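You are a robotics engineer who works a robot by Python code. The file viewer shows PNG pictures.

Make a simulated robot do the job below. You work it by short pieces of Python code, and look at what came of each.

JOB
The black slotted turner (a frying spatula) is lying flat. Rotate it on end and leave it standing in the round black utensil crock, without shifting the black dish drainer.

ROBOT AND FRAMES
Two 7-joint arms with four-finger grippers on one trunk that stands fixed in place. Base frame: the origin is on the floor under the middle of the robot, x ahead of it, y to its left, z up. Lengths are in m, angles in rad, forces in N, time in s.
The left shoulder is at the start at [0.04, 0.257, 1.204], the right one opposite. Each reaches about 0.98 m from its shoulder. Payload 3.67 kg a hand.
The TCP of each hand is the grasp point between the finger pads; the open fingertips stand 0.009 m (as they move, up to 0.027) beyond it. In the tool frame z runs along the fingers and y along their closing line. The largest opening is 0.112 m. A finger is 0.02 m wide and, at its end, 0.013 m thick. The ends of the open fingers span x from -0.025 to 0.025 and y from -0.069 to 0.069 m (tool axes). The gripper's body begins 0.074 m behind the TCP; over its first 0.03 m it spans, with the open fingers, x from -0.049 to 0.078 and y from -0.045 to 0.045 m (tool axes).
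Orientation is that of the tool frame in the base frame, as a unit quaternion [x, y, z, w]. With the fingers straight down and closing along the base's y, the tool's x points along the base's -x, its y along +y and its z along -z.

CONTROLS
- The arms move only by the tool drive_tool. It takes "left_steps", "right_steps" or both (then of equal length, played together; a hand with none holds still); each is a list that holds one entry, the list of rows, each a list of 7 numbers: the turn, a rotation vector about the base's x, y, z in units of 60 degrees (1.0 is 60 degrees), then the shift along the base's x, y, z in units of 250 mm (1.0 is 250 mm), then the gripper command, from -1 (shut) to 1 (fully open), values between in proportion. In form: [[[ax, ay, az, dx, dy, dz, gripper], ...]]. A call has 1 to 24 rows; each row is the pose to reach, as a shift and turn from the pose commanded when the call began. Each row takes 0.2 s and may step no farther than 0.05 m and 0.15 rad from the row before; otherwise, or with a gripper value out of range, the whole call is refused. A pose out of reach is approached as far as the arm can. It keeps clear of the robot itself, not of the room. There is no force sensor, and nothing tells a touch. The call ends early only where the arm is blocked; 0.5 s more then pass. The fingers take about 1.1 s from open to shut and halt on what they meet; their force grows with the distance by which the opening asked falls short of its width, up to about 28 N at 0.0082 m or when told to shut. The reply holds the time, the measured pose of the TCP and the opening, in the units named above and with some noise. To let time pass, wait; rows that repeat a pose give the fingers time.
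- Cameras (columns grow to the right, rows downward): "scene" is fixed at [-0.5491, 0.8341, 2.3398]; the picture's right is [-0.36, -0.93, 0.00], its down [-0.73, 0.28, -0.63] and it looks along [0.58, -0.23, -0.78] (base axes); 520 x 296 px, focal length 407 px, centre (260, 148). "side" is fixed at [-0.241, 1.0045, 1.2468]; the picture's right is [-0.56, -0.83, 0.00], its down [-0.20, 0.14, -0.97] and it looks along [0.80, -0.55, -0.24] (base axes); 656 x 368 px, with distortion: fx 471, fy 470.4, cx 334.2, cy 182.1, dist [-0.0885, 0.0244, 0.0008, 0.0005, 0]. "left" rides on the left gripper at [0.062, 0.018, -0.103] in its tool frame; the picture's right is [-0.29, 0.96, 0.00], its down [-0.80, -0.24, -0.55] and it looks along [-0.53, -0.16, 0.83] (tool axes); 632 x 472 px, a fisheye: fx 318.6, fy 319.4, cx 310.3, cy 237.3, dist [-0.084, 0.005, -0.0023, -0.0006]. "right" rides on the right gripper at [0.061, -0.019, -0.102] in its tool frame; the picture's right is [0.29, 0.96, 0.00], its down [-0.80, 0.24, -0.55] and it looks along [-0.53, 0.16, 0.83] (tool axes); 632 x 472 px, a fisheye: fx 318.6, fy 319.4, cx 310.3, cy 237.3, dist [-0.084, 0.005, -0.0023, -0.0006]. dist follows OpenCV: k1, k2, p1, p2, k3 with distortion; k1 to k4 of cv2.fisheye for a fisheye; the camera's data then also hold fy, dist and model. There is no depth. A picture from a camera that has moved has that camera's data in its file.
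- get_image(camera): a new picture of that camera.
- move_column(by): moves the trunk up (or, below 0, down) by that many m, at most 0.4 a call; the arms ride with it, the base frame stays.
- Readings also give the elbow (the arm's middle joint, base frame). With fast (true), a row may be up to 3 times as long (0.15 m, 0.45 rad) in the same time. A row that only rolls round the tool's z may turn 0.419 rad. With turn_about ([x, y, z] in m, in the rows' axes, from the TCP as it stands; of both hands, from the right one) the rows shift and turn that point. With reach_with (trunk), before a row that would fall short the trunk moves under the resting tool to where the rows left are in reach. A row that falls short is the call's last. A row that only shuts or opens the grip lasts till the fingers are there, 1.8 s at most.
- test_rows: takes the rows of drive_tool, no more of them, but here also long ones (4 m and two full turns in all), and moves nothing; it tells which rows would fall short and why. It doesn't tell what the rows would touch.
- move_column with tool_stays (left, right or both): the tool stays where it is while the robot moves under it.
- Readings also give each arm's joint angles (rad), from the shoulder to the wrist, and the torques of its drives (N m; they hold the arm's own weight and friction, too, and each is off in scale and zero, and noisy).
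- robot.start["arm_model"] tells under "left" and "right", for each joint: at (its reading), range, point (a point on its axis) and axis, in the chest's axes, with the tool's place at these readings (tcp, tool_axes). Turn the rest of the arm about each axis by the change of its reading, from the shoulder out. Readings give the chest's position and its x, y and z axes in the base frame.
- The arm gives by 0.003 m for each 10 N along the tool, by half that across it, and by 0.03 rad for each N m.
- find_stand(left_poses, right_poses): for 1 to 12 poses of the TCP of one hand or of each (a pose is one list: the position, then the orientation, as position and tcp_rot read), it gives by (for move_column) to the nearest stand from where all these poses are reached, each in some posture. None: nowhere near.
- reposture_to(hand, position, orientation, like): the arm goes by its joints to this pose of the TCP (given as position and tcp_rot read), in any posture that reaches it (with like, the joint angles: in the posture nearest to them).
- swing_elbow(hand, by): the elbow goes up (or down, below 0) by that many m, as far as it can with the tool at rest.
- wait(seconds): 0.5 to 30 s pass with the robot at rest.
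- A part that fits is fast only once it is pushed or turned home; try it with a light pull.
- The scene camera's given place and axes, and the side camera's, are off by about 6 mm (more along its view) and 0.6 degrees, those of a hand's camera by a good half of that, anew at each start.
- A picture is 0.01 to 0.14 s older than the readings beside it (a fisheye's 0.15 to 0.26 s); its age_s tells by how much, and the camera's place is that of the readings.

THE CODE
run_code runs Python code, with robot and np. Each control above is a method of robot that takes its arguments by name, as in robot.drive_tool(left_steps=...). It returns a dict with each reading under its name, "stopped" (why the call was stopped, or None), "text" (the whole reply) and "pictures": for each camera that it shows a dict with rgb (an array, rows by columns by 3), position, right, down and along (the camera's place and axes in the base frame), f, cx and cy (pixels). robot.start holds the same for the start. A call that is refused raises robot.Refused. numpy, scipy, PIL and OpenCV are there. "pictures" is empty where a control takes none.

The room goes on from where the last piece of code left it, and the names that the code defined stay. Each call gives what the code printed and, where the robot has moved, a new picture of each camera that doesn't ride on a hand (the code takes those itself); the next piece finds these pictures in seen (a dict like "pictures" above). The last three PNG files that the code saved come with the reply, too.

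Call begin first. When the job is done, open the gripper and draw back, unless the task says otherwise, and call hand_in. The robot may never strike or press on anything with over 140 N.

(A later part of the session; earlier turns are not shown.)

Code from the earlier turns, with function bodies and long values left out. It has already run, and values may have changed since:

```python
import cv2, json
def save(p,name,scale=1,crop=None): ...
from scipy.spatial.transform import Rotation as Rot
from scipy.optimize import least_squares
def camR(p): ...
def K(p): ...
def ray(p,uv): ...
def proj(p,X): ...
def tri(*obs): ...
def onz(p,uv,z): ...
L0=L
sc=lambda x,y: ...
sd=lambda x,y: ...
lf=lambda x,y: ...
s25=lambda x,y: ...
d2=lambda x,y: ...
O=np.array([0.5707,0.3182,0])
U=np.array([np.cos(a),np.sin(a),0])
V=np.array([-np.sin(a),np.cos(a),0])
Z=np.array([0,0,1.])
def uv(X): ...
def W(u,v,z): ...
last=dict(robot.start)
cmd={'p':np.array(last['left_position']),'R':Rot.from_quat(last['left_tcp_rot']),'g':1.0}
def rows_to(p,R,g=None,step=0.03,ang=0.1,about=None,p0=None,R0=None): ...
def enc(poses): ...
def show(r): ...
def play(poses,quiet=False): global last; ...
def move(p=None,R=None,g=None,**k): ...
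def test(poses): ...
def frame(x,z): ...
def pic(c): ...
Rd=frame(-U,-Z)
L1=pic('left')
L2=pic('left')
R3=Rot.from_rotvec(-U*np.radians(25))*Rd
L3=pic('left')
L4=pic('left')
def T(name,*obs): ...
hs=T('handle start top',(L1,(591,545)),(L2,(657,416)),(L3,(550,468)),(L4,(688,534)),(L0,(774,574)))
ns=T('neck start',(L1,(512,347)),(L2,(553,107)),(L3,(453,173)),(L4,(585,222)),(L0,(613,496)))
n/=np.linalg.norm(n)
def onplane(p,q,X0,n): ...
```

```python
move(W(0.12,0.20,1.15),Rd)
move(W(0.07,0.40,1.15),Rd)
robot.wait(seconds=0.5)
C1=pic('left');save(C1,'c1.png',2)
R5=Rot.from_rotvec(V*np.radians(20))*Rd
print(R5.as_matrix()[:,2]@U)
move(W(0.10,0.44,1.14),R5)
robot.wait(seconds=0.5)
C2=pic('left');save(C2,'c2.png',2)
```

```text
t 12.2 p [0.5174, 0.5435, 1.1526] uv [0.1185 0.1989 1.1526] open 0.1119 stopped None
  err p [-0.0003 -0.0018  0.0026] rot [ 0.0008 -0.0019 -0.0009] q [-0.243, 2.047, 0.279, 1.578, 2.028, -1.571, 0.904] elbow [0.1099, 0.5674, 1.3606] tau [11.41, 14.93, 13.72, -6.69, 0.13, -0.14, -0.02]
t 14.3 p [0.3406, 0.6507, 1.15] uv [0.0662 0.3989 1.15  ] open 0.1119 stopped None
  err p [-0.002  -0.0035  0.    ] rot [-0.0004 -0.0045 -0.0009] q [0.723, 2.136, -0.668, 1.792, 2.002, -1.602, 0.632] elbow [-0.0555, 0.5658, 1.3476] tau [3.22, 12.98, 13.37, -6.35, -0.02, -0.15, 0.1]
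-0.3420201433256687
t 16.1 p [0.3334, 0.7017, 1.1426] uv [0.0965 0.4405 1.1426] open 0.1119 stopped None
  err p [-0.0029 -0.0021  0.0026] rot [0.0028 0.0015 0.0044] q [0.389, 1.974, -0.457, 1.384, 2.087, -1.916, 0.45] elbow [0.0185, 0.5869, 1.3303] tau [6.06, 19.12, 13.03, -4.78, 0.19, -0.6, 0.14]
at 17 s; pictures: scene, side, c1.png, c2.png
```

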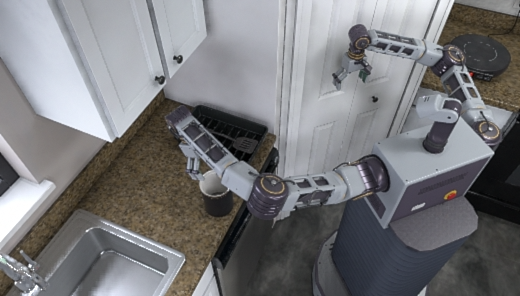

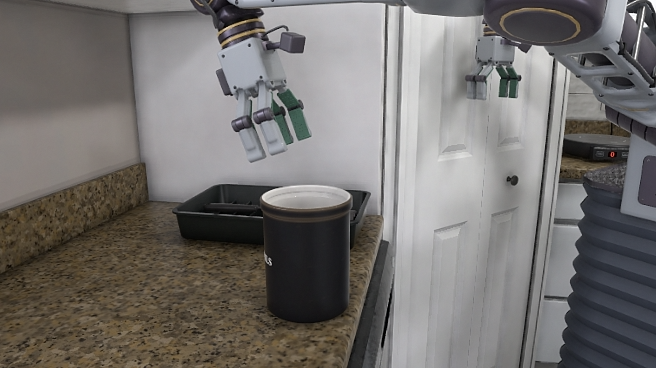

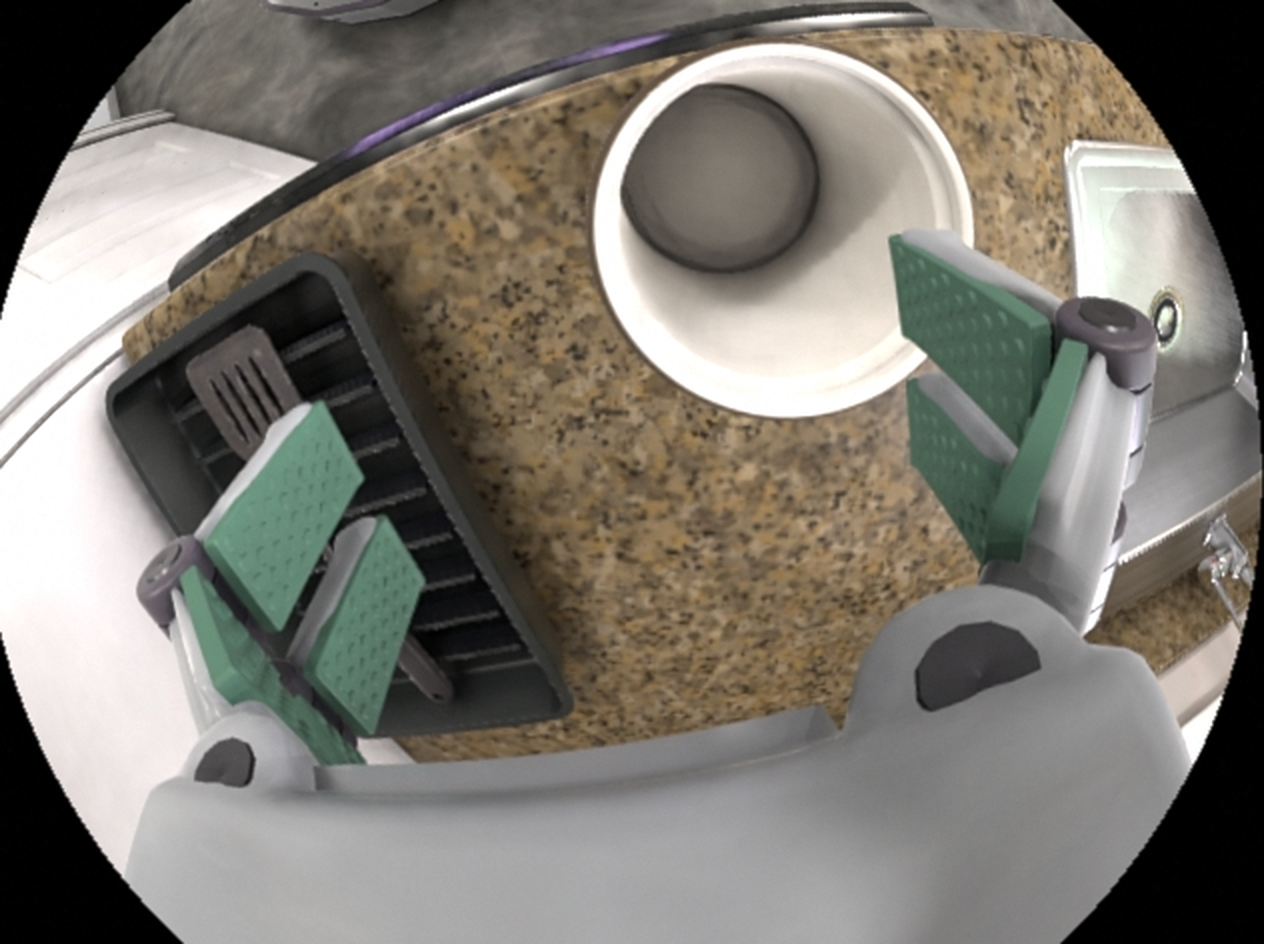

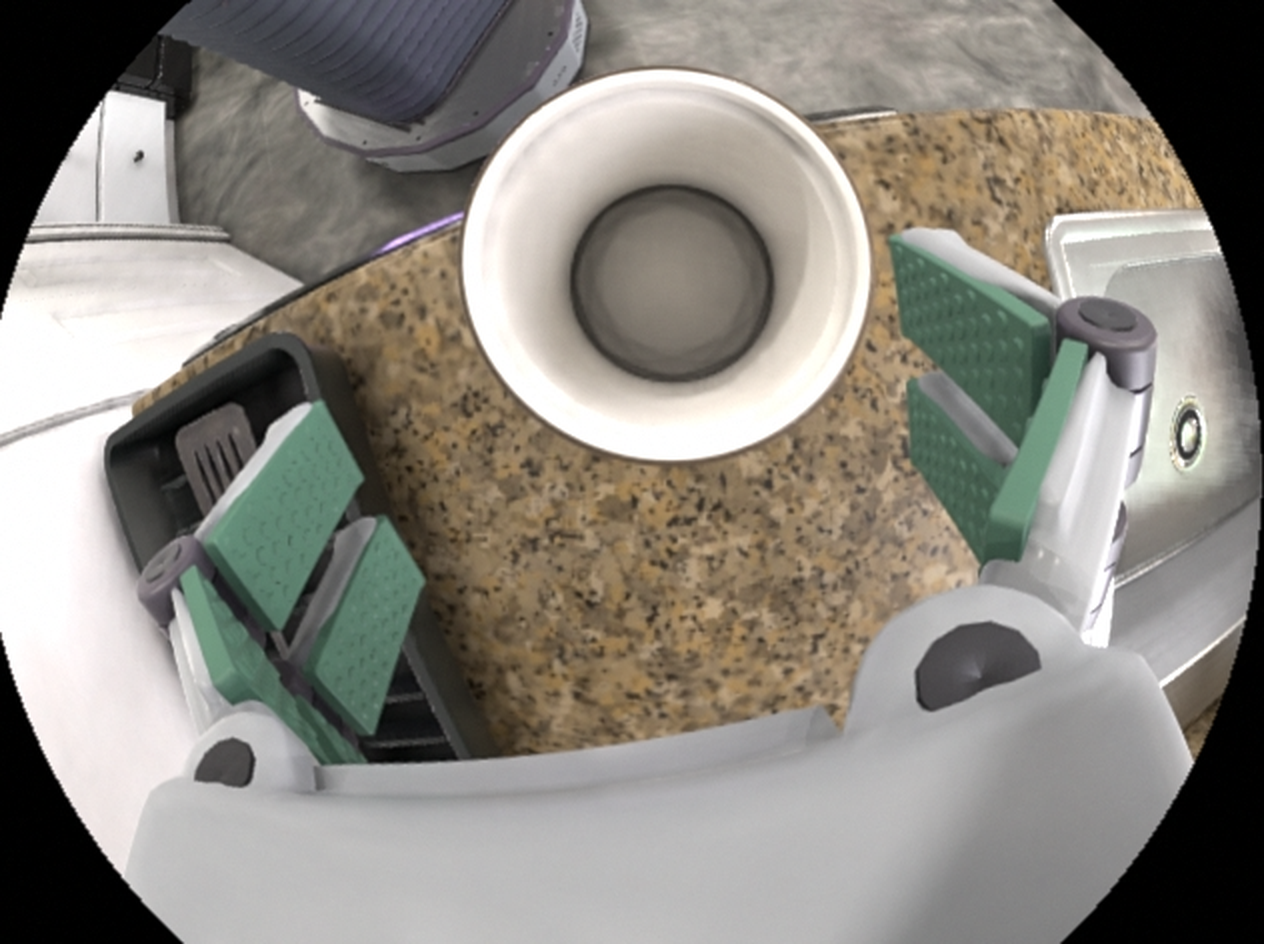

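```python
views={'L0':L0,'L1':L1,'L2':L2,'L3':L3,'L4':L4,'C1':C1,'C2':C2}
# orthorectify on counter plane and match
def ortho(p,z=0.90,ur=(0.0,0.6),vr=(0.0,0.65),res=0.001):
    us=np.arange(*ur,res);vs=np.arange(*vr,res)
    uu,vv=np.meshgrid(us,vs,indexing='ij')
    X=O+uu[...,None]*U+vv[...,None]*V+z*Z
    q=proj(p,X.reshape(-1,3)).reshape(*uu.shape,2).astype(np.float32)
    return cv2.remap(p['rgb'],q[...,0],q[...,1],cv2.INTER_CUBIC),q
sift=cv2.SIFT_create(contrastThreshold=0.015)
F={}
for k,p in views.items():
    im,q=ortho(p); g=cv2.cvtColor(im,cv2.COLOR_RGB2GRAY)
    b=cv2.GaussianBlur(im.astype(np.float32),(0,0),4); m=((b[...,0]-b[...,2])>25).astype(np.uint8); m=cv2.erode(m,np.ones((13,13)))
    kp,de=sift.detectAndCompute(g,m); P=np.array([x.pt for x in kp])
    px=cv2.remap(q,P[:,0].astype(np.float32)[None],P[:,1].astype(np.float32)[None],cv2.INTER_LINEAR)[0]
    F[k]=(P,de,px)
M=[];ks=list(views);bf=cv2.BFMatcher()
for i in range(len(ks)):
  for j in range(i+1,len(ks)):
    a_,b_=F[ks[i]],F[ks[j]]
    mm=[m for m,n_ in bf.knnMatch(a_[1],b_[1],k=2) if m.distance<0.75*n_.distance and np.linalg.norm(a_[0][m.queryIdx]-b_[0][m.trainIdx])<18]
    if len(mm)>5:
        d=np.array([a_[0][m.queryIdx]-b_[0][m.trainIdx] for m in mm]);print(ks[i],ks[j],len(mm),np.median(d,0))
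        for m in mm[::max(1,len(mm)//60)]: M.append((ks[i],ks[j],a_[2][m.queryIdx],b_[2][m.trainIdx]))
def camdir(p,q): o,d=ray(p,q); return np.linalg.solve(camR(p),d)
MD=[(a_,b_,camdir(views[a_],qa),camdir(views[b_],qb)) for a_,b_,qa,qb in M]
def corr(p,x,e=np.zeros(6)):
    Rc=camR(p);Rn=Rc@Rot.from_rotvec(x[:3]+e[:3]).as_matrix();q=dict(p)
    q['position']=p['position']+Rc@(x[3:6]+e[3:]);q['right'],q['down'],q['along']=Rn.T;return q
def res(x):
    cs={k:corr(views[k],x,x[7+6*i:13+6*i]) for i,k in enumerate(ks)};cs={k:(c['position'],camR(c)) for k,c in cs.items()};out=[]
    for a_,b_,da,db in MD:
        Pp=[]
        for k,d in((a_,da),(b_,db)):
            o,Rc=cs[k];d=Rc@d;Pp.append(o+d*(x[6]-o[2])/d[2])
        out+=list((Pp[0]-Pp[1])[:2]/0.001)
    out+=list(x[:3]/0.006)+list(x[3:6]/0.003)
    e=x[7:].reshape(-1,6);out+=list((e[:,:3]/0.002).ravel())+list((e[:,3:]/0.0005).ravel())
    return np.array(out)
x0=np.zeros(7+6*len(ks));x0[6]=0.9
s=least_squares(res,x0,loss='soft_l1',x_scale=0.002);xc=s.x
print('mount',xc[:6],'counter z',xc[6],'med res',np.median(abs(res(xc))),np.median(abs(res(x0))));print(xc[7:].reshape(-1,6))
```

```text
L0 L1 387 [-2.4568  1.9701]
L0 L2 504 [-10.8331   7.4497]
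L0 L3 202 [-5.3362  6.5341]
L0 L4 437 [-12.1837   4.3603]
L0 C1 650 [3.5445 0.3175]
L0 C2 570 [7.0173 1.1556]
L1 L2 128 [-6.468   6.6922]
L1 L3 75 [-1.9093  5.4711]
L1 L4 166 [-8.33    3.7599]
L1 C1 455 [ 6.314  -1.1512]
L1 C2 325 [ 9.884  -0.3751]
L2 L3 190 [ 4.4019 -1.4396]
L2 L4 470 [-2.0651 -3.907 ]
L2 C1 273 [13.7127 -7.0671]
L2 C2 117 [16.4744 -6.6096]
L3 L4 156 [-6.1543 -2.3953]
L3 C1 201 [ 9.2252 -5.6813]
L3 C2 184 [12.3363 -5.2977]
L4 C1 243 [15.1066 -3.9848]
C1 C2 642 [3.2807 0.8592]
mount [ 0.002   0.0016  0.0015 -0.0022 -0.0002  0.0084] counter z 0.9086173380667981 med res 0.1344072776393035 5.05888345050301
[[-0.0001  0.0001 -0.0015  0.0002  0.0004 -0.0005]
 [ 0.0014  0.0005  0.0007  0.001  -0.0008 -0.0004]
 [-0.0007 -0.     -0.0004  0.0004  0.0005  0.0005]
 [-0.0005 -0.0009  0.0004 -0.0004  0.0002 -0.0003]
 [-0.0016  0.0002  0.0001 -0.0005 -0.0005  0.0002]
 [ 0.0013 -0.0002 -0.0007 -0.0011  0.      0.0002]
 [ 0.0006  0.0005  0.0016  0.0001 -0.0001  0.0004]]
at 17 s; pictures: none, as the robot has not moved
```

```python
Rt=Rot.from_quat(robot.start['left_tcp_rot']);pt=np.array(robot.start['left_position'])
tips=[(.025,.056),(.005,.056),(-.005,.056),(-.025,.056),(.025,-.056),(.005,-.056),(-.005,-.056),(-.025,-.056)]
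obs=np.array([(890,237),(903,335),(908,383),(910,462),(322,401),(363,478),(385,518),(425,580)])
for nm,c in[('nom',L0),('corr',corr(L0,xc))]:
    q=proj(c,[pt+Rt.apply([x,y,0.009]) for x,y in tips])*2+.5;print(nm,(q-obs).round(0).tolist())
for i,k in enumerate(ks): globals()[k+'c']=corr(views[k],xc,xc[7+6*i:13+6*i])
hole=T('hole',(L1c,(647,667)),(L2c,(718,616)),(L3c,(632,651)),(L4c,(738,695)))
hs=T('handle start top',(L1c,(591,545)),(L2c,(657,416)),(L3c,(550,468)),(L4c,(688,534)),(L0c,(774,574)))
ns=T('neck start',(L1c,(512,347)),(L2c,(553,107)),(L3c,(453,173)),(L4c,(585,222)),(L0c,(613,496)))
T('slot1 end',(L1c,(452,320)),(L2c,(475,78)),(L3c,(392,142)),(L4c,(503,184)))
T('slot4 end',(L1c,(530,292)),(L2c,(586,38)),(L3c,(470,104)),(L4c,(624,142)))
T('slot1 start',(L1c,(411,225)),(L3c,(347,30)),(L4c,(447,37)))
T('rib3 +v',(L1c,(689,320)),(L2c,(800,88)),(L3c,(697,138)),(L4c,(846,200)))
T('rib4 +v',(L1c,(707,387)),(L2c,(827,182)),(L3c,(730,257)),(L4c,(864,298)))
T('rib5 +v',(L1c,(726,450)),(L2c,(847,274)),(L3c,(755,367)),(L4c,(878,391)))
T('rib3 -v',(L1c,(384,417)),(L2c,(355,233)),(L3c,(338,259)),(L4c,(376,344)))
T('rib4 -v',(L1c,(411,474)),(L2c,(391,316)),(L3c,(372,331)),(L4c,(419,426)))
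T('rib5 -v',(L1c,(438,526)),(L2c,(429,396)),(L3c,(405,400)),(L4c,(460,503)))
n=np.cross(hs-ns,Z);n/=np.linalg.norm(n)
for q in [(455,190),(460,230),(470,275),(487,325),(508,378),(530,425),(545,455)]:
    print('neck',uv(onplane(L3c,lf(*q),ns,n)))
for q in [(625,497),(660,521),(700,545),(740,562),(765,570)]:
    print('neck0',uv(onplane(L0c,lf(*q),ns,n)))
for nm,p,qs,z in [('blade',L1c,[(370,212),(385,195),(505,150),(522,158),(567,285),(410,310)],0.945),('shoulder',L4c,[(530,260),(570,253),(620,236),(660,220)],0.945),('neckw',L4c,[(612,365),(640,357)],0.955),('handlew',L2c,[(666,540),(725,525),(637,425),(682,415),(718,629)],0.953)]:
    for q in qs: print(nm,uv(onz(p,lf(*q),z)))
def fitc(obs,x0):
    def r(x): return [np.linalg.norm(onz(p,lf(*q),x[2])[:2]-x[:2])-x[3] for p,qs in obs for q in qs]
    s=least_squares(r,x0);print(s.x,uv(s.x[:3]),np.abs(s.fun).max());return s.x
rim=fitc([(C1c,[(594,230),(770,42),(790,417),(968,205),(650,365),(640,100),(900,92)]),(C2c,[(463,262),(665,68),(870,268),(668,461),(520,122),(815,132),(520,400),(812,405)]),(L0c,[(930,80),(1028,20),(800,45)])],[0.31,0.68,1.065,0.06])
flo=fitc([(C1c,[(818,178),(722,85),(725,272),(623,185)]),(C2c,[(571,283),(774,283),(672,185),(672,381)])],[0.31,0.68,0.91,0.05])
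```

```text
nom [[-18.0, 20.0], [-18.0, 15.0], [-19.0, 10.0], [-16.0, 8.0], [16.0, 9.0], [15.0, 7.0], [13.0, 1.0], [11.0, 1.0]]
corr [[8.0, 9.0], [7.0, 10.0], [6.0, 8.0], [7.0, 10.0], [7.0, 8.0], [9.0, 10.0], [8.0, 6.0], [9.0, 9.0]]
hole [0.3566 0.1591 0.953 ] [0.0008, 0.0007, 0.0003, 0.0003]
handle start top [0.2476 0.1581 0.953 ] [0.001, 0.0001, 0.0008, 0.0007, 0.0012]
neck start [0.1308 0.1564 0.9422] [0.0009, 0.0003, 0.0012, 0.0009, 0.0015]
slot1 end [0.1095 0.135  0.941 ] [0.0008, 0.0005, 0.0006, 0.0009]
slot4 end [0.1089 0.1744 0.9411] [0.0006, 0.0001, 0.0004, 0.0003]
slot1 start [0.0564 0.1358 0.9459] [0.0011, 0.0009, 0.0007]
rib3 +v [0.1438 0.2405 0.9361] [0.0011, 0.0001, 0.0018, 0.0006]
rib4 +v [0.1808 0.2406 0.9363] [0.001, 0.0005, 0.0007, 0.0002]
rib5 +v [0.2174 0.2411 0.9382] [0.0009, 0.0005, 0.0004, 0.0003]
rib3 -v [0.1463 0.0729 0.9372] [0.0025, 0.0011, 0.0015, 0.0018]
rib4 -v [0.1838 0.072  0.9353] [0.001, 0.0007, 0.0006, 0.0003]
rib5 -v [0.2212 0.0721 0.9351] [0.0006, 0.0005, 0.0005, 0.0003]
neck [0.1365 0.1565 0.9427]
neck [0.1505 0.1567 0.9479]
neck [0.1664 0.1569 0.9517]
neck [0.1852 0.1572 0.9534]
neck [0.2062 0.1575 0.9541]
neck [0.2267 0.1578 0.9533]
neck [0.241  0.158  0.9523]
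neck0 [0.1392 0.1566 0.9401]
neck0 [0.1629 0.1569 0.949 ]
neck0 [0.1906 0.1573 0.9559]
neck0 [0.2206 0.1577 0.956 ]
neck0 [0.2411 0.158  0.9533]
blade [0.0434 0.1189 0.945 ]
blade [0.0389 0.1288 0.945 ]
blade [0.041  0.1867 0.945 ]
blade [0.0472 0.1924 0.945 ]
blade [0.1094 0.1922 0.945 ]
blade [0.0957 0.1186 0.945 ]
shoulder [0.1366 0.1359 0.945 ]
shoulder [0.1384 0.1484 0.945 ]
shoulder [0.1377 0.1647 0.945 ]
shoulder [0.1361 0.1778 0.945 ]
neckw [0.1747 0.1509 0.955 ]
neckw [0.1746 0.16   0.955 ]
handlew [0.3044 0.1465 0.953 ]
handlew [0.3041 0.1717 0.953 ]
handlew [0.249  0.1499 0.953 ]
handlew [0.2497 0.1668 0.953 ]
handlew [0.3655 0.1567 0.953 ]
[0.2947 0.6862 1.0686 0.0606] [0.0579 0.4564 1.0686] 0.0014649157601850024
[0.2942 0.6865 0.9228 0.0519] [0.0577 0.4569 0.9228] 0.0008972972483594702
at 17 s; pictures: none, as the robot has not moved
```

```python
# nominal camera in the tool frame
Rcam_t=Rt.as_matrix().T@camR(L0); pcam_t=Rt.inv().apply(L0['position']-pt); print(pcam_t,Rcam_t.T)
Lt=dict(L0);Lt['position']=pcam_t;Lt['right'],Lt['down'],Lt['along']=Rcam_t.T
def res2(x):
    q=proj(corr(Lt,x),[[a,b,0.009] for a,b in tips])*2+.5
    return np.r_[res(x),((q-obs)/2).ravel()]
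s=least_squares(res2,xc,loss='soft_l1',x_scale=0.002);xc=s.x
print('mount',xc[:6],'counter z',xc[6],np.median(abs(res(xc))),res2(xc)[-16:])
for i,k in enumerate(ks): globals()[k+'c']=corr(views[k],xc,xc[7+6*i:13+6*i])
Ltc=corr(Lt,xc)
hole=T('hole',(L1c,(647,667)),(L2c,(718,616)),(L3c,(632,651)),(L4c,(738,695)))
hs=T('handle start top',(L1c,(591,545)),(L2c,(657,416)),(L3c,(550,468)),(L4c,(688,534)),(L0c,(774,574)))
ns=T('neck start',(L1c,(512,347)),(L2c,(553,107)),(L3c,(453,173)),(L4c,(585,222)),(L0c,(613,496)))
T('rib3 +v',(L1c,(689,320)),(L2c,(800,88)),(L3c,(697,138)),(L4c,(846,200)))
T('rib4 +v',(L1c,(707,387)),(L2c,(827,182)),(L3c,(730,257)),(L4c,(864,298)))
T('rib3 -v',(L1c,(384,417)),(L2c,(355,233)),(L3c,(338,259)),(L4c,(376,344)))
T('rib4 -v',(L1c,(411,474)),(L2c,(391,316)),(L3c,(372,331)),(L4c,(419,426)))
n=np.cross(hs-ns,Z);n/=np.linalg.norm(n)
for q in [(455,190),(460,230),(470,275),(487,325),(508,378),(530,425),(545,455)]:
    print('neck',uv(onplane(L3c,lf(*q),ns,n)))
rim=fitc([(C1c,[(594,230),(770,42),(790,417),(968,205),(650,365),(640,100),(900,92)]),(C2c,[(463,262),(665,68),(870,268),(668,461),(520,122),(815,132),(520,400),(812,405)]),(L0c,[(930,80),(1028,20),(800,45)])],[0.31,0.68,1.065,0.06])
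flo=fitc([(C1c,[(818,178),(722,85),(725,272),(623,185)]),(C2c,[(571,283),(774,283),(672,185),(672,381)])],[0.31,0.68,0.91,0.05])
# FK + simple IK for planning
AM=robot.start['arm_model']['left']
def fk(q,r=None):
    r=r or last;Rr=np.eye(3);t=np.zeros(3);pts=[]
    for i in range(7):
        p_=np.array(AM['point'][i]);pts.append(Rr@p_+t)
        Ri=Rot.from_rotvec(np.array(AM['axis'][i])/np.linalg.norm(AM['axis'][i])*(q[i]-AM['at'][i])).as_matrix()
        t=t+Rr@(p_-Ri@p_);Rr=Rr@Ri
    C=np.array(r['chest axes']).T;c=np.array(r['chest position'])
    return C@(Rr@np.array(AM['tcp'])+t)+c,Rot.from_matrix(C@Rr@np.array(AM['tool_axes']).T),np.array([C@x+c for x in pts])
print(fk(last['left_joint angles'])[0],last['left_position'],last['chest position'],last['trunk travel left (down, up)'])
lo,hi=np.array(AM['range']).T
def ik(p,R,q0):
    def r(q):
        a,b,_=fk(q);return np.r_[(a-p)*10,(b*R.inv()).as_rotvec(),(q-q0)*0.01]
    s=least_squares(r,np.clip(q0,lo+.06,hi-.06),bounds=(lo+.05,hi-.05));return s.x,np.abs(s.fun[:6]).max()
rng=np.random.default_rng(0)
for yaw in [0,22,44,66,90,120,150,180,224]:
  for pitch in [10,25]:
    h=np.array([np.cos(np.radians(yaw)),np.sin(np.radians(yaw)),0]);z=h*np.cos(np.radians(pitch))-Z*np.sin(np.radians(pitch))
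    R=frame(Z,z)
    print(yaw,pitch,robot.find_stand(left_poses=[[*map(float,[rim[0],rim[1],zz]),*map(float,R.as_quat())] for zz in (1.12,1.2,1.31)])['text'].replace('\n',' ')[:150])
```

```text
[ 0.0623  0.0178 -0.1012] [[-0.2891  0.9573 -0.0028]
 [-0.7954 -0.2419 -0.5557]
 [-0.5327 -0.1583  0.8314]]
mount [ 0.0019  0.0022  0.0004 -0.0006  0.0014  0.0088] counter z 0.9093085872694646 0.13656165378111984 [-0.3025 -0.4315 -0.0387  0.508  -0.4542 -0.5093  0.7277  1.2109 -0.3497
 -0.3925  0.6706  0.9492  0.2894 -0.7725  0.5787  1.0709]
hole [0.3586 0.1604 0.9537] [0.0008, 0.0007, 0.0003, 0.0003]
handle start top [0.2496 0.1591 0.9535] [0.001, 0.0001, 0.0008, 0.0007, 0.001]
neck start [0.1329 0.1574 0.9427] [0.0009, 0.0003, 0.0012, 0.0009, 0.0014]
rib3 +v [0.1458 0.2414 0.9368] [0.0011, 0.0001, 0.0018, 0.0006]
rib4 +v [0.1827 0.2415 0.9369] [0.001, 0.0005, 0.0007, 0.0002]
rib3 -v [0.1485 0.0738 0.9378] [0.0025, 0.0011, 0.0015, 0.0018]
rib4 -v [0.186  0.073  0.9359] [0.001, 0.0007, 0.0006, 0.0004]
neck [0.1385 0.1575 0.9433]
neck [0.1525 0.1577 0.9485]
neck [0.1685 0.1579 0.9523]
neck [0.1872 0.1582 0.954 ]
neck [0.2082 0.1585 0.9547]
neck [0.2288 0.1588 0.9539]
neck [0.243 0.159 0.953]
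[0.2956 0.6881 1.0688 0.0607] [0.0598 0.4571 1.0688] 0.0014647417712234864
[0.295  0.6883 0.9232 0.0519] [0.0596 0.4576 0.9232] 0.0008923026534155692
[0.3298 0.6981 1.145 ] [0.3334, 0.7017, 1.1426] [0.0041, 0.0024, 1.2015] [-0.325, 0.189]
0 10 by: 0.0
0 25 by: 0.0
22 10 by: 0.0
22 25 by: 0.0
44 10 by: 0.0
44 25 by: 0.0
66 10 by: -0.2
66 25 by: 0.0
90 10 by: 0.0
90 25 by: 0.0
120 10 by: 0.0
120 25 by: 0.0
150 10 by: 0.0
150 25 by: 0.0
180 10 by: 0.0
180 25 by: 0.1
224 10 by: None
224 25 by: None
at 17 s; pictures: scene, side
```

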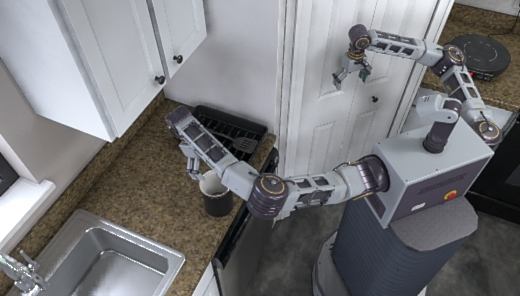

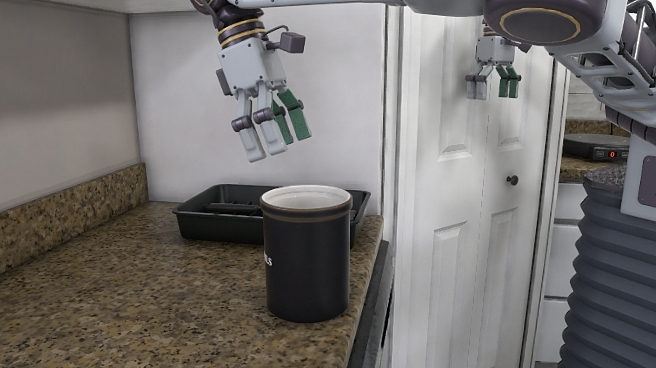

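```python
Ud=(hs-ns);Ud[2]=0;Ud/=np.linalg.norm(Ud);print(np.degrees(np.arctan2(Ud[1],Ud[0])))
al=np.radians(9)
Rg=frame(-Ud,-Z*np.cos(al)+Ud*np.sin(al))
G=W(0.173,0.158,0.952)
zg=Rg.as_matrix()[:,2]
move(W(0.12,0.22,1.14),Rg)
move(G-zg*0.09,Rg)
gcmd=lambda w:2*w/0.112-1
move(g=gcmd(0.009));robot.wait(seconds=0.6)
H1=pic('left');save(H1,'h1.png',2)
move(g=gcmd(0.04));last=robot.wait(seconds=0.6);show(last)
H2=pic('left');save(H2,'h2.png',2)
```

```text
44.964707639769806
t 18.8 p [0.5018, 0.5584, 1.1413] uv [0.1177 0.2204 1.1413] open 0.1119 stopped None
  err p [-0.002  -0.0013  0.0013] rot [-0.0036  0.004  -0.0029] q [-0.007, 2.059, 0.035, 1.733, 1.929, -1.424, 0.956] elbow [0.0733, 0.5654, 1.3702] tau [10.13, 14.92, 12.99, -6.73, -0.15, 0.16, 0.09]
t 20.4 p [0.5738, 0.5409, 1.0428] uv [0.1572 0.1578 1.0428] open 0.1119 stopped None
  err p [-0.0012 -0.0012  0.0019] rot [-0.0036  0.004  -0.0029] q [-0.471, 2.138, 0.232, 1.607, 1.944, -1.189, 0.991] elbow [0.1562, 0.5482, 1.367] tau [13.91, 12.26, 12.52, -7.03, -0.14, 0.17, 0.11]
t 22.0 p [0.574, 0.5412, 1.043] uv [0.1576 0.1578 1.043 ] open 0.0089 stopped None
  err p [-0.001  -0.0009  0.0021] rot [ 0.0007 -0.0007 -0.0048] q [-0.469, 2.138, 0.232, 1.609, 1.941, -1.19, 0.991] elbow [0.1549, 0.5478, 1.365] tau [13.85, 12.24, 12.69, -7.71, -0.07, -0.06, -0.01]
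t 23.4 p [0.5738, 0.5407, 1.0428] uv [0.1571 0.1576 1.0428] open 0.0399 stopped None
  err p [-0.0012 -0.0014  0.0019] rot [-0.0001  0.0012 -0.0047] q [-0.469, 2.138, 0.232, 1.609, 1.943, -1.19, 0.991] elbow [0.1565, 0.5492, 1.3639] tau [13.95, 12.96, 12.71, -7.64, -0.11, 0.06, 0.02]
t 24.0 p [0.5738, 0.5407, 1.0429] uv [0.1571 0.1576 1.0429] open 0.0399 stopped None
  err p [-0.0012 -0.0014  0.002 ] rot [-0.0001  0.0012 -0.0047] q [-0.469, 2.138, 0.232, 1.609, 1.943, -1.19, 0.991] elbow [0.158, 0.5455, 1.3663] tau [13.92, 12.45, 12.52, -7.32, -0.12, 0.03, 0.05]
at 24 s; pictures: scene, side, h1.png, h2.png
```

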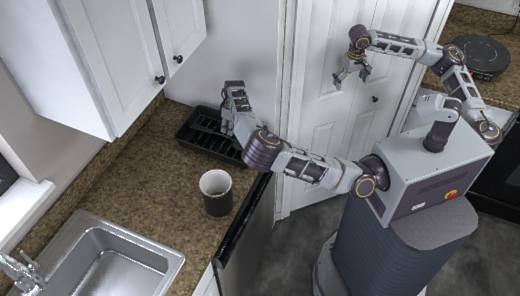

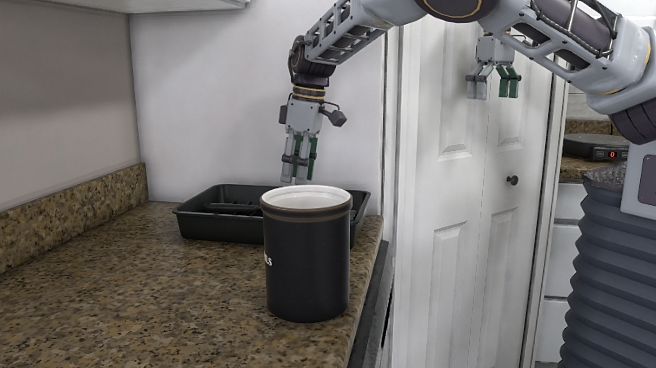

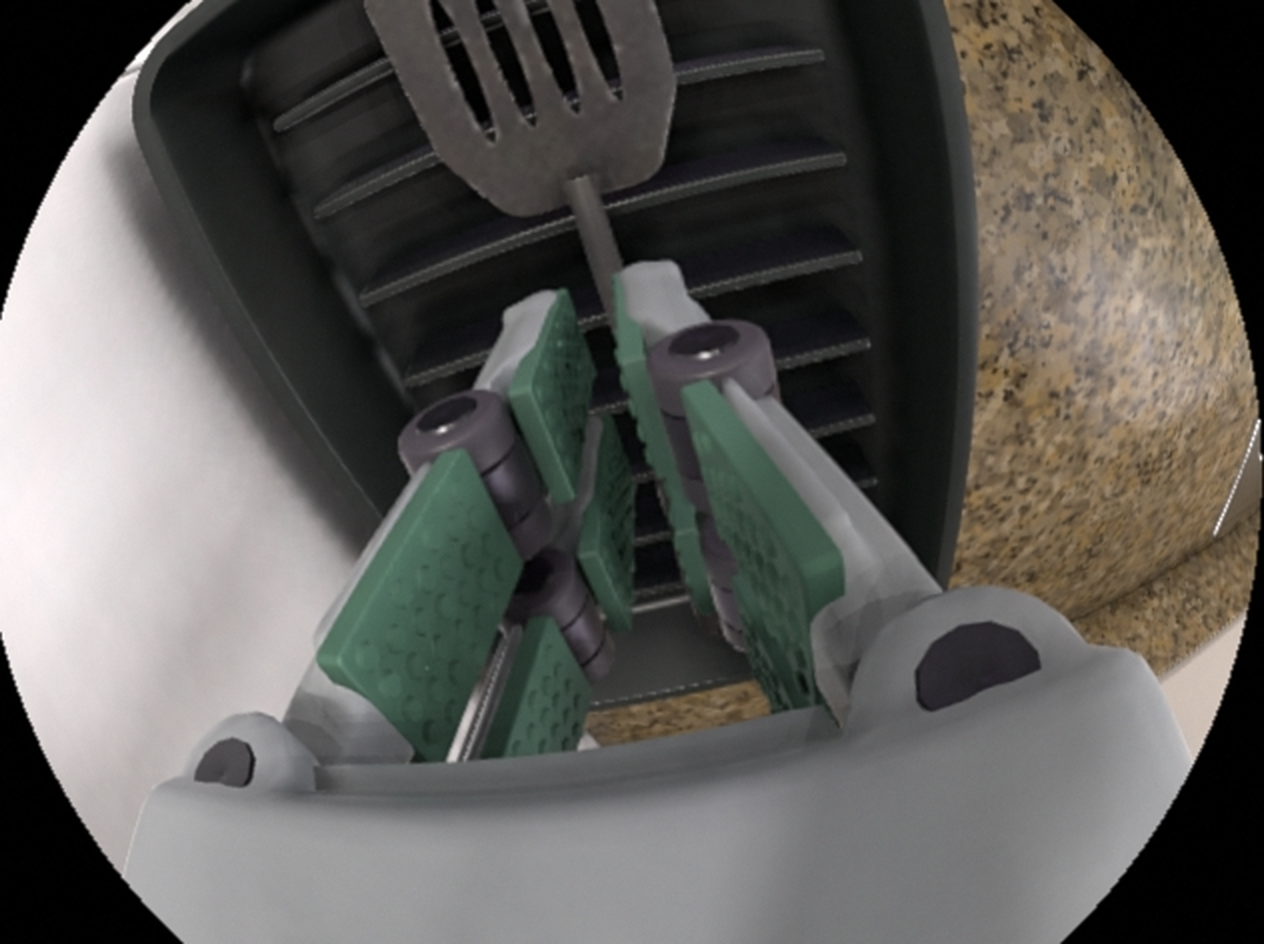

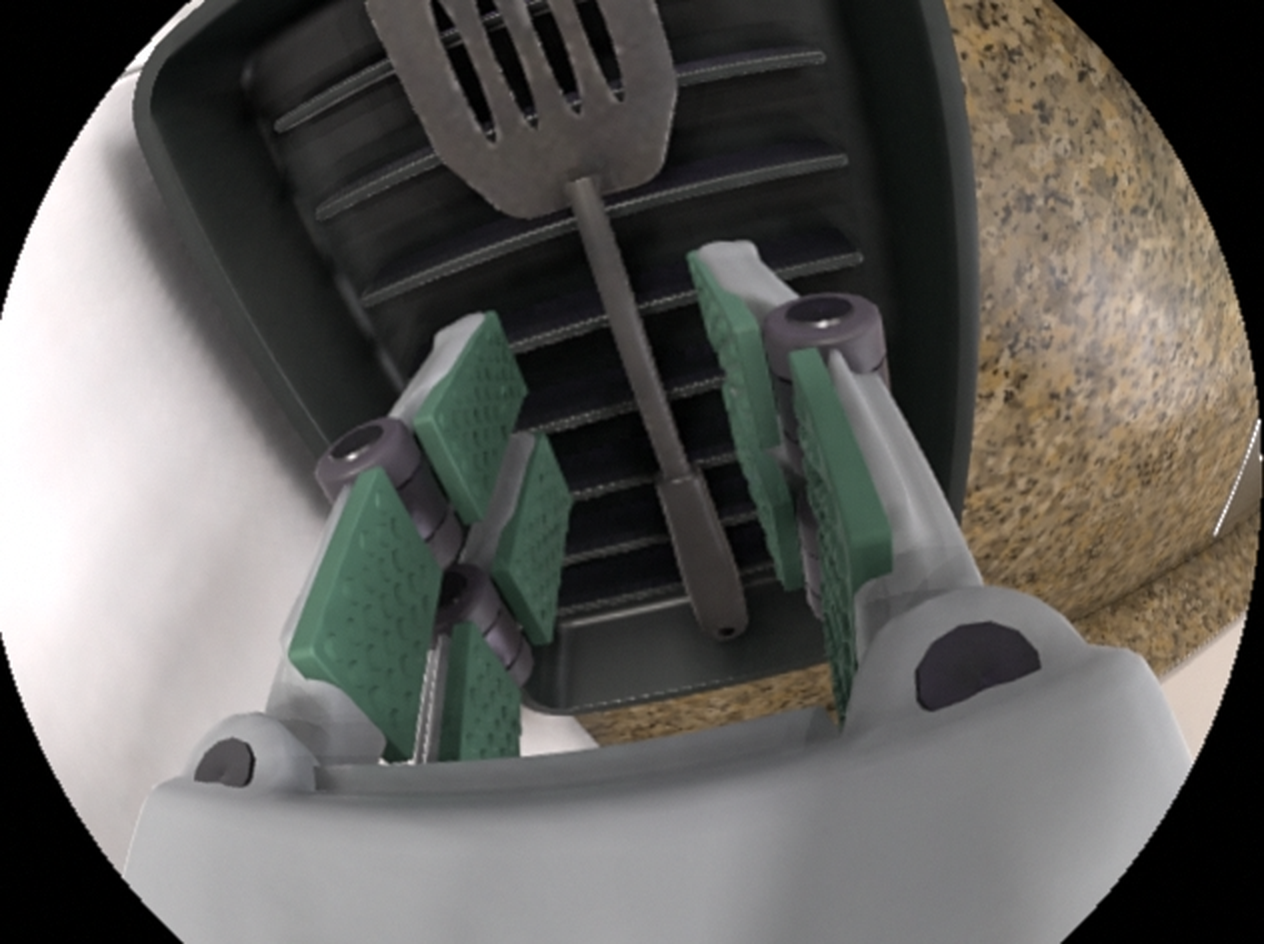

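```python
ex=np.array([1.,0,0]);ey=np.array([0,1.,0]);ez=np.array([0,0,1.])
for nm,q,x in [('9mm L',(567,289),.025),('9mm R',(612,275),.025),('40 L',(496,312),.025),('40 R',(687,254),.025),('40 L2',(527,391),.005),('40 L3',(545,435),-.005),('40 L4',(572,497),-.025),('open R',(890,237),.025),('open L',(322,401),.025)]:
    print(nm,onplane(Ltc,lf(*q),ex*x,ex))
H2c=corr(H2,xc)
print(proj(H2c,[ns,hs,hole])*2+.5,'obs (580,181),(681,484),(726,631)')
P=[];p0,R0=cmd['p'],cmd['R']
def hz(yaw,pitch):
    h=np.array([np.cos(np.radians(yaw)),np.sin(np.radians(yaw)),0]);return h*np.cos(np.radians(pitch))-Z*np.sin(np.radians(pitch))
Rup=frame(Z,hz(22,9))
pm=W(0.06,0.33,1.22)
way=[(G-zg*0.018,Rg),(G+Z*0.16,Rg),(pm,Rd),(pm,Rot.from_rotvec(-Z*np.radians(100))*Rd),(pm,Rot.from_rotvec(-Z*np.radians(202))*Rd),(np.r_[rim[:2],1.31],Rup),(np.r_[rim[:2],1.12],Rup)]
for k in range(3,len(way)+1):
    r=robot.test_rows(left_steps=enc([(p,R,-0.3) for p,R in way[:k]])); print(k,r['text'])
```

```text
9mm L [ 0.025  -0.0044  0.0249]
9mm R [0.025  0.0048 0.0254]
40 L [ 0.025  -0.0195  0.0248]
40 R [0.025  0.0199 0.0259]
40 L2 [ 0.005  -0.0206  0.028 ]
40 L3 [-0.005  -0.0198  0.0251]
40 L4 [-0.025  -0.0207  0.029 ]
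open R [0.025  0.0559 0.0084]
open L [ 0.025  -0.0555  0.0083]
[[579.6682 181.6119]
 [679.3345 483.7466]
 [725.6843 634.4782]] obs (580,181),(681,484),(726,631)
3 every row is in reach
4 every row is in reach
5 left hand would fall short: row 5 (row 5: joint 2, 7 at its end (1 is at the shoulder); short by 0.001 m and 0.227 rad; another posture of the arm reaches the last pose; with reach_with the robot looks for a place from which the rows are in reach)
6 left hand would fall short: row 5, 6 (row 5: joint 2, 7 at its end (1 is at the shoulder); short by 0.001 m and 0.227 rad; another posture of the arm reaches the last pose; with reach_with the robot looks for a place from which the rows are in reach)
7 left hand would fall short: row 5, 6, 7 (row 5: joint 2, 7 at its end (1 is at the shoulder); short by 0.001 m and 0.227 rad; another posture of the arm reaches the last pose; with reach_with the robot looks for a place from which the rows are in reach)
at 24 s; pictures: scene, side
```

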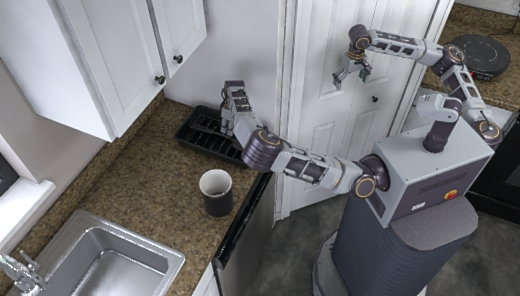

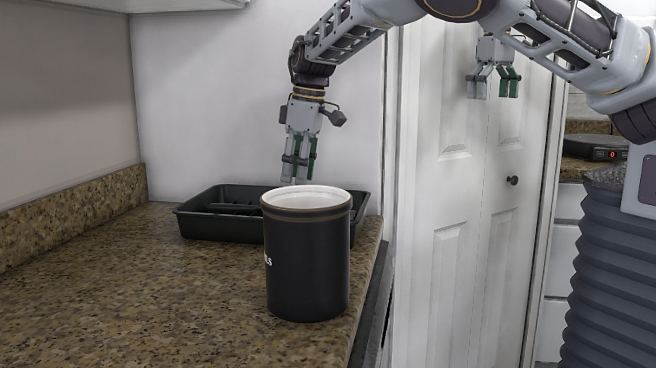

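```python
def simpath(way,q0,p0,R0):
    q=np.array(q0);out=[]
    for p,R in way:
        for a,b,_ in rows_to(p,R,0,step=0.05,ang=0.2,p0=p0,R0=R0):
            q,e=ik(a,b,q)
        p0,R0=p,R;pts=fk(q)[2];print('   q',q.round(2),'err',round(e,3),'elbow',uv(pts[3]).round(2),'wrist',uv(pts[5]).round(2))
    return q
for yaw,turn in [(22,120),(10,130),(35,120),(0,140)]:
    Rup=frame(Z,hz(yaw,9))
    way=[(G+Z*0.16,Rg),(pm,Rot.from_rotvec(-Z*np.radians(30))*Rd),(pm,Rot.from_rotvec(-Z*np.radians(turn))*Rd),(np.r_[rim[:2],1.31],Rup),(np.r_[rim[:2],1.13],Rup),(np.r_[rim[:2],1.12]+hz(yaw,0)*0.06,frame(Z,hz(yaw,25)))]
    r=robot.test_rows(left_steps=enc([(p,R,-0.3) for p,R in way])); print(yaw,turn,r['text'])
    simpath(way,last['left_joint angles'],cmd['p'],cmd['R'])
```

```text
22 120 left hand would fall short: row 4, 5, 6 (row 4: joint 2, 7 at its end (1 is at the shoulder); short by 0.003 m and 0.122 rad; another posture of the arm reaches the last pose; with reach_with the robot looks for a place from which the rows are in reach)
   q [-0.46  2.19  0.29  1.48  2.02 -1.31  0.9 ] err 0.0 elbow [-0.14  0.44  1.38] wrist [0.14 0.16 1.33]
   q [ 0.52  2.03 -0.28  1.73  2.01 -1.77  0.26] err 0.0 elbow [-0.23  0.58  1.35] wrist [0.06 0.33 1.44]
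   q [ 0.65  1.86 -0.27  1.73  1.88 -1.92 -1.25] err 0.0 elbow [-0.21  0.59  1.3 ] wrist [0.06 0.33 1.44]
   q [ 1.96  2.52 -1.26  2.28  1.46 -0.79 -2.95] err 0.031 elbow [-0.44  0.66  1.11] wrist [-0.14  0.53  1.35]
   q [ 2.01  2.52 -1.56  2.28  1.28 -1.   -2.95] err 0.365 elbow [-0.44  0.66  1.09] wrist [-0.1   0.51  1.26]
   q [ 1.75  2.47 -1.6   2.2   1.31 -0.59 -2.93] err 0.0 elbow [-0.43  0.67  1.16] wrist [-0.07  0.51  1.21]
10 130 left hand would fall short: row 5, 6 (row 5: joint 2 at its end (1 is at the shoulder); short by 0.114 m and 0.0 rad; another posture of the arm reaches the last pose; with reach_with the robot looks for a place from which the rows are in reach)
   q [-0.46  2.19  0.29  1.48  2.02 -1.31  0.9 ] err 0.0 elbow [-0.14  0.44  1.38] wrist [0.14 0.16 1.33]
   q [ 0.52  2.03 -0.28  1.73  2.01 -1.77  0.26] err 0.0 elbow [-0.23  0.58  1.35] wrist [0.06 0.33 1.44]
   q [ 0.67  1.84 -0.27  1.73  1.86 -1.93 -1.42] err 0.0 elbow [-0.21  0.59  1.29] wrist [0.06 0.33 1.44]
   q [ 1.92  2.52 -1.24  2.25  1.55 -0.77 -2.95] err 0.208 elbow [-0.45  0.67  1.12] wrist [-0.14  0.54  1.35]
   q [ 1.89  2.52 -1.53  2.26  1.38 -0.89 -2.95] err 0.363 elbow [-0.44  0.67  1.12] wrist [-0.1   0.51  1.25]
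   q [ 1.09  2.51 -1.41  2.21  1.57 -0.08 -2.95] err 0.125 elbow [-0.43  0.65  1.33] wrist [-0.07  0.51  1.21]
35 120 left hand would fall short: row 4, 5, 6 (row 4: joint 1, 7 at its end (1 is at the shoulder); short by 0.007 m and 0.209 rad; another posture of the arm reaches the last pose; with reach_with the robot looks for a place from which the rows are in reach)
   q [-0.46  2.19  0.29  1.48  2.02 -1.31  0.9 ] err 0.0 elbow [-0.14  0.44  1.38] wrist [0.14 0.16 1.33]
   q [ 0.52  2.03 -0.28  1.73  2.01 -1.77  0.26] err 0.0 elbow [-0.23  0.58  1.35] wrist [0.06 0.33 1.44]
   q [ 0.65  1.86 -0.27  1.73  1.88 -1.92 -1.25] err 0.0 elbow [-0.21  0.59  1.3 ] wrist [0.06 0.33 1.44]
   q [ 1.87  2.52 -1.23  2.37  1.12 -0.83 -2.58] err 0.0 elbow [-0.45  0.67  1.14] wrist [-0.16  0.49  1.34]
   q [ 0.82  2.52 -1.57  2.45 -0.72 -0.96 -0.55] err 0.146 elbow [-0.4   0.62  1.39] wrist [-0.15  0.47  1.11]
   q [ 1.36  2.46 -1.46  2.27  0.81 -0.51 -2.15] err 0.0 elbow [-0.43  0.67  1.26] wrist [-0.08  0.48  1.21]
0 140 left hand would fall short: row 5, 6 (row 5: joint 2 at its end (1 is at the shoulder); short by 0.09 m and 0.0 rad; another posture of the arm reaches the last pose; with reach_with the robot looks for a place from which the rows are in reach)
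   q [-0.46  2.19  0.29  1.48  2.02 -1.31  0.9 ] err 0.0 elbow [-0.14  0.44  1.38] wrist [0.14 0.16 1.33]
   q [ 0.52  2.03 -0.28  1.73  2.01 -1.77  0.26] err 0.0 elbow [-0.23  0.58  1.35] wrist [0.06 0.33 1.44]
   q [ 0.68  1.83 -0.28  1.73  1.85 -1.94 -1.59] err 0.0 elbow [-0.21  0.59  1.29] wrist [0.06 0.33 1.44]
   q [ 2.08  2.46 -1.28  2.22  1.57 -0.92 -2.95] err 0.341 elbow [-0.41  0.66  1.09] wrist [-0.14  0.55  1.36]
   q [ 1.84  2.52 -1.52  2.25  1.43 -0.84 -2.95] err 0.386 elbow [-0.45  0.67  1.14] wrist [-0.09  0.52  1.25]
   q [ 1.12  2.46 -1.43  2.05 -0.18  0.42 -1.29] err 0.0 elbow [-0.41  0.66  1.32] wrist [-0.04  0.55  1.21]
at 24 s; pictures: scene, side
```

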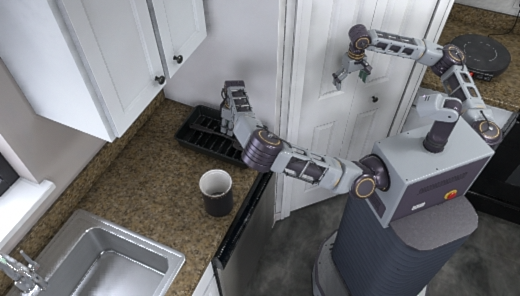

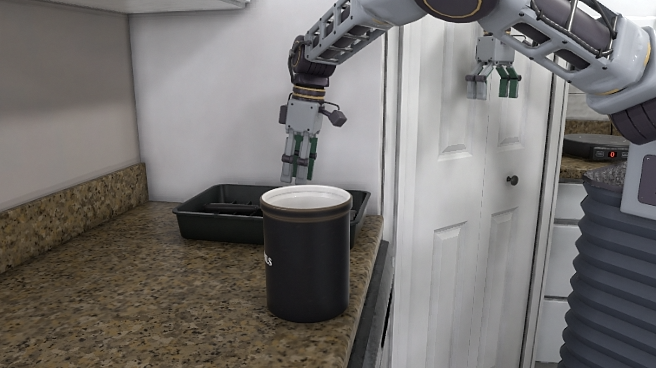

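```python
AX=[np.array(a)/np.linalg.norm(a) for a in AM['axis']];PT=[np.array(a) for a in AM['point']];AT=np.array(AM['at'])
def fkj(q,dz=0):
    Rr=np.eye(3);t=np.zeros(3);pts=[];axs=[]
    for i in range(7):
        pts.append(Rr@PT[i]+t);axs.append(Rr@AX[i])
        Ri=cv2.Rodrigues(AX[i]*(q[i]-AT[i]))[0]
        t=t+Rr@(PT[i]-Ri@PT[i]);Rr=Rr@Ri
    c=np.array([0.004,0.003,1.202+dz]);p=Rr@np.array(AM['tcp'])+t
    J=np.array([np.r_[np.cross(a,p-b),a] for a,b in zip(axs,pts)]).T
    return p+c,Rr@np.array(AM['tool_axes']).T,np.array(pts)+c,J
def ikj(p,R,q,dz=0,it=60,null=0.1):
    q=q.copy();Rm=R.as_matrix()
    for k in range(it):
        a,b,pts,J=fkj(q,dz);e=np.r_[p-a,cv2.Rodrigues(Rm@b.T)[0].ravel()]
        Ji=J.T@np.linalg.inv(J@J.T+1e-5*np.eye(6))
        g=np.exp(-(q-lo)/0.15)-np.exp(-(hi-q)/0.15)
        d=Ji@e+(np.eye(7)-Ji@J)@g*null*(k<it-5);d*=min(1,0.4/max(1e-9,abs(d).max()));q=np.clip(q+d,lo,hi)
    return q,np.linalg.norm(e),min((q-lo).min(),(hi-q).min()),pts
for sgn in (1,-1):
  for yaw in (-20,0,22,44,70,100,135):
    for dz in (-0.2,0,0.15):
        R=frame(sgn*Z,hz(yaw,15));best=[]
        for k in range(14):
            q,e,m,pts=ikj(np.r_[rim[:2],1.12],R,rng.uniform(lo,hi),dz,it=45,null=.4)
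            if e<1e-3 and m>0.1: best.append((m,q,pts))
        best.sort(key=lambda x:-x[0])
        if best: m,q,pts=best[0];print(sgn,yaw,dz,'m',round(m,2),q.round(2),'elb',pts[3].round(2))
```

```text
1 -20 -0.2 m 0.46 [-0.6   0.97  1.69  1.74 -1.11  1.55 -0.56] elb [-0.06  0.57  0.86]
1 -20 0 m 0.52 [-0.63  0.6   1.43  1.84 -1.12  1.41 -0.92] elb [-0.12  0.48  0.98]
1 -20 0.15 m 0.48 [-0.41  0.38  1.29  1.73  1.8  -1.52  1.96] elb [-0.08  0.42  1.06]
1 0 -0.2 m 0.42 [-0.25  0.88  1.57  1.98 -1.57  1.59 -0.27] elb [-0.01  0.55  0.81]
1 0 0 m 0.42 [-0.23  0.39  1.45  2.09  1.49 -1.5   2.49] elb [-0.03  0.42  0.9 ]
1 0 0.15 m 0.53 [-0.28  0.15  1.35  1.98  1.49 -1.37  2.14] elb [-0.05  0.34  1.02]
1 22 -0.2 m 0.3 [ 2.43 -0.09  1.39  2.21 -1.14 -1.6   1.24] elb [0.26 0.26 1.28]
1 22 0 m 0.18 [ 0.18  0.18  1.42  2.34  0.9  -1.61  2.56] elb [0.11 0.35 0.87]
1 22 0.15 m 0.3 [ 2.23  0.58  2.06  2.21  2.41  1.68 -2.7 ] elb [0.27 0.47 1.51]
1 44 -0.2 m 0.15 [ 2.07  2.32 -1.26  2.36 -2.18  1.26  0.64] elb [-0.16  0.54  0.91]
1 44 0.15 m 0.15 [ 0.04  2.3  -1.29  2.36 -0.53 -1.2  -0.25] elb [0.04 0.54 1.56]
1 70 -0.2 m 0.13 [ 1.44  2.23 -0.94  2.38  0.74 -1.55 -1.88] elb [-0.15  0.55  1.05]
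1 70 0.15 m 0.14 [-0.54  0.12  0.73  2.38 -0.47 -1.03 -2.27] elb [-0.12  0.32  1.04]
1 100 -0.2 m 0.33 [0.8  0.28 0.52 2.18 1.94 1.6  0.05] elb [0.3  0.37 0.79]
1 100 0 m 0.21 [ 0.11  0.23  0.61  2.3  -0.98 -1.62 -2.55] elb [0.11 0.35 0.87]
1 100 0.15 m 0.33 [-0.39  2.18 -0.47  2.18  0.83 -1.67 -0.41] elb [0.14 0.55 1.52]
1 135 -0.2 m 0.41 [ 1.11  0.04  0.68  1.78 -2.05 -1.45 -2.59] elb [0.37 0.29 0.87]
1 135 0 m 0.41 [ 0.61  0.01  0.72  1.89 -1.77 -1.59 -2.33] elb [0.26 0.28 0.93]
1 135 0.15 m 0.36 [ 0.37 -0.04  0.75  1.78 -1.62 -1.63 -2.01] elb [0.19 0.26 1.03]
-1 -20 -0.2 m 0.43 [-0.63  0.97  1.7   1.74 -1.1   1.53  2.57] elb [-0.07  0.56  0.87]
-1 -20 0 m 0.46 [-0.44  0.58  1.43  1.84  1.89 -1.54 -0.87] elb [-0.07  0.48  0.95]
-1 -20 0.15 m 0.6 [-0.54  0.42  1.24  1.73  1.92 -1.41 -1.21] elb [-0.11  0.43  1.08]
-1 0 -0.2 m 0.53 [-0.61  0.87  1.72  1.98  1.73 -1.38 -0.29] elb [-0.08  0.55  0.84]
-1 0 0 m 0.42 [-0.23  0.39  1.45  2.09  1.49 -1.5  -0.65] elb [-0.03  0.42  0.9 ]
-1 0 0.15 m 0.53 [-0.15  0.13  1.41  1.98  1.41 -1.48 -1.02] elb [-0.01  0.33  1.01]
-1 22 -0.2 m 0.3 [-0.15  0.83  1.49  2.21  1.14 -1.6  -0.01] elb [0.01 0.54 0.79]
-1 22 0 m 0.18 [-0.04  0.21  1.4   2.34  1.   -1.45 -0.47] elb [0.03 0.36 0.87]
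-1 22 0.15 m 0.3 [ 2.2   0.57  2.07  2.21 -0.71 -1.69 -2.68] elb [0.28 0.47 1.51]
-1 44 -0.2 m 0.15 [ 1.8   2.4  -1.12  2.36  1.03 -1.1   0.75] elb [-0.2   0.52  0.96]
-1 44 0.15 m 0.15 [ 0.97  2.29 -1.84  2.36  2.57  0.91 -0.77] elb [-0.14  0.54  1.46]
-1 70 -0.2 m 0.13 [ 1.77  2.12 -1.15  2.38  0.62 -1.67  1.11] elb [-0.12  0.57  0.99]
-1 70 0.15 m 0.14 [-0.61  0.2   0.71  2.38 -0.46 -1.08  0.97] elb [-0.13  0.35  1.06]
-1 100 -0.2 m 0.33 [ 0.82  0.24  0.53  2.18 -1.22 -1.57  0.04] elb [0.31 0.36 0.8 ]
-1 100 0 m 0.21 [ 0.16  0.17  0.62  2.3  -1.02 -1.56  0.56] elb [0.12 0.33 0.87]
-1 100 0.15 m 0.15 [ 0.02  1.9  -0.7   2.18 -2.55  1.86 -0.64] elb [0.06 0.6  1.45]
-1 135 -0.2 m 0.49 [ 1.06  0.1   0.62  1.78 -1.98 -1.52  0.52] elb [0.36 0.31 0.86]
-1 135 0 m 0.38 [ 0.63 -0.02  0.74  1.89  1.35  1.56 -2.32] elb [0.27 0.27 0.94]
-1 135 0.15 m 0.36 [ 0.37 -0.04  0.75  1.78  1.52  1.63 -2.01] elb [0.19 0.26 1.03]
at 24 s; pictures: none, as the robot has not moved
```

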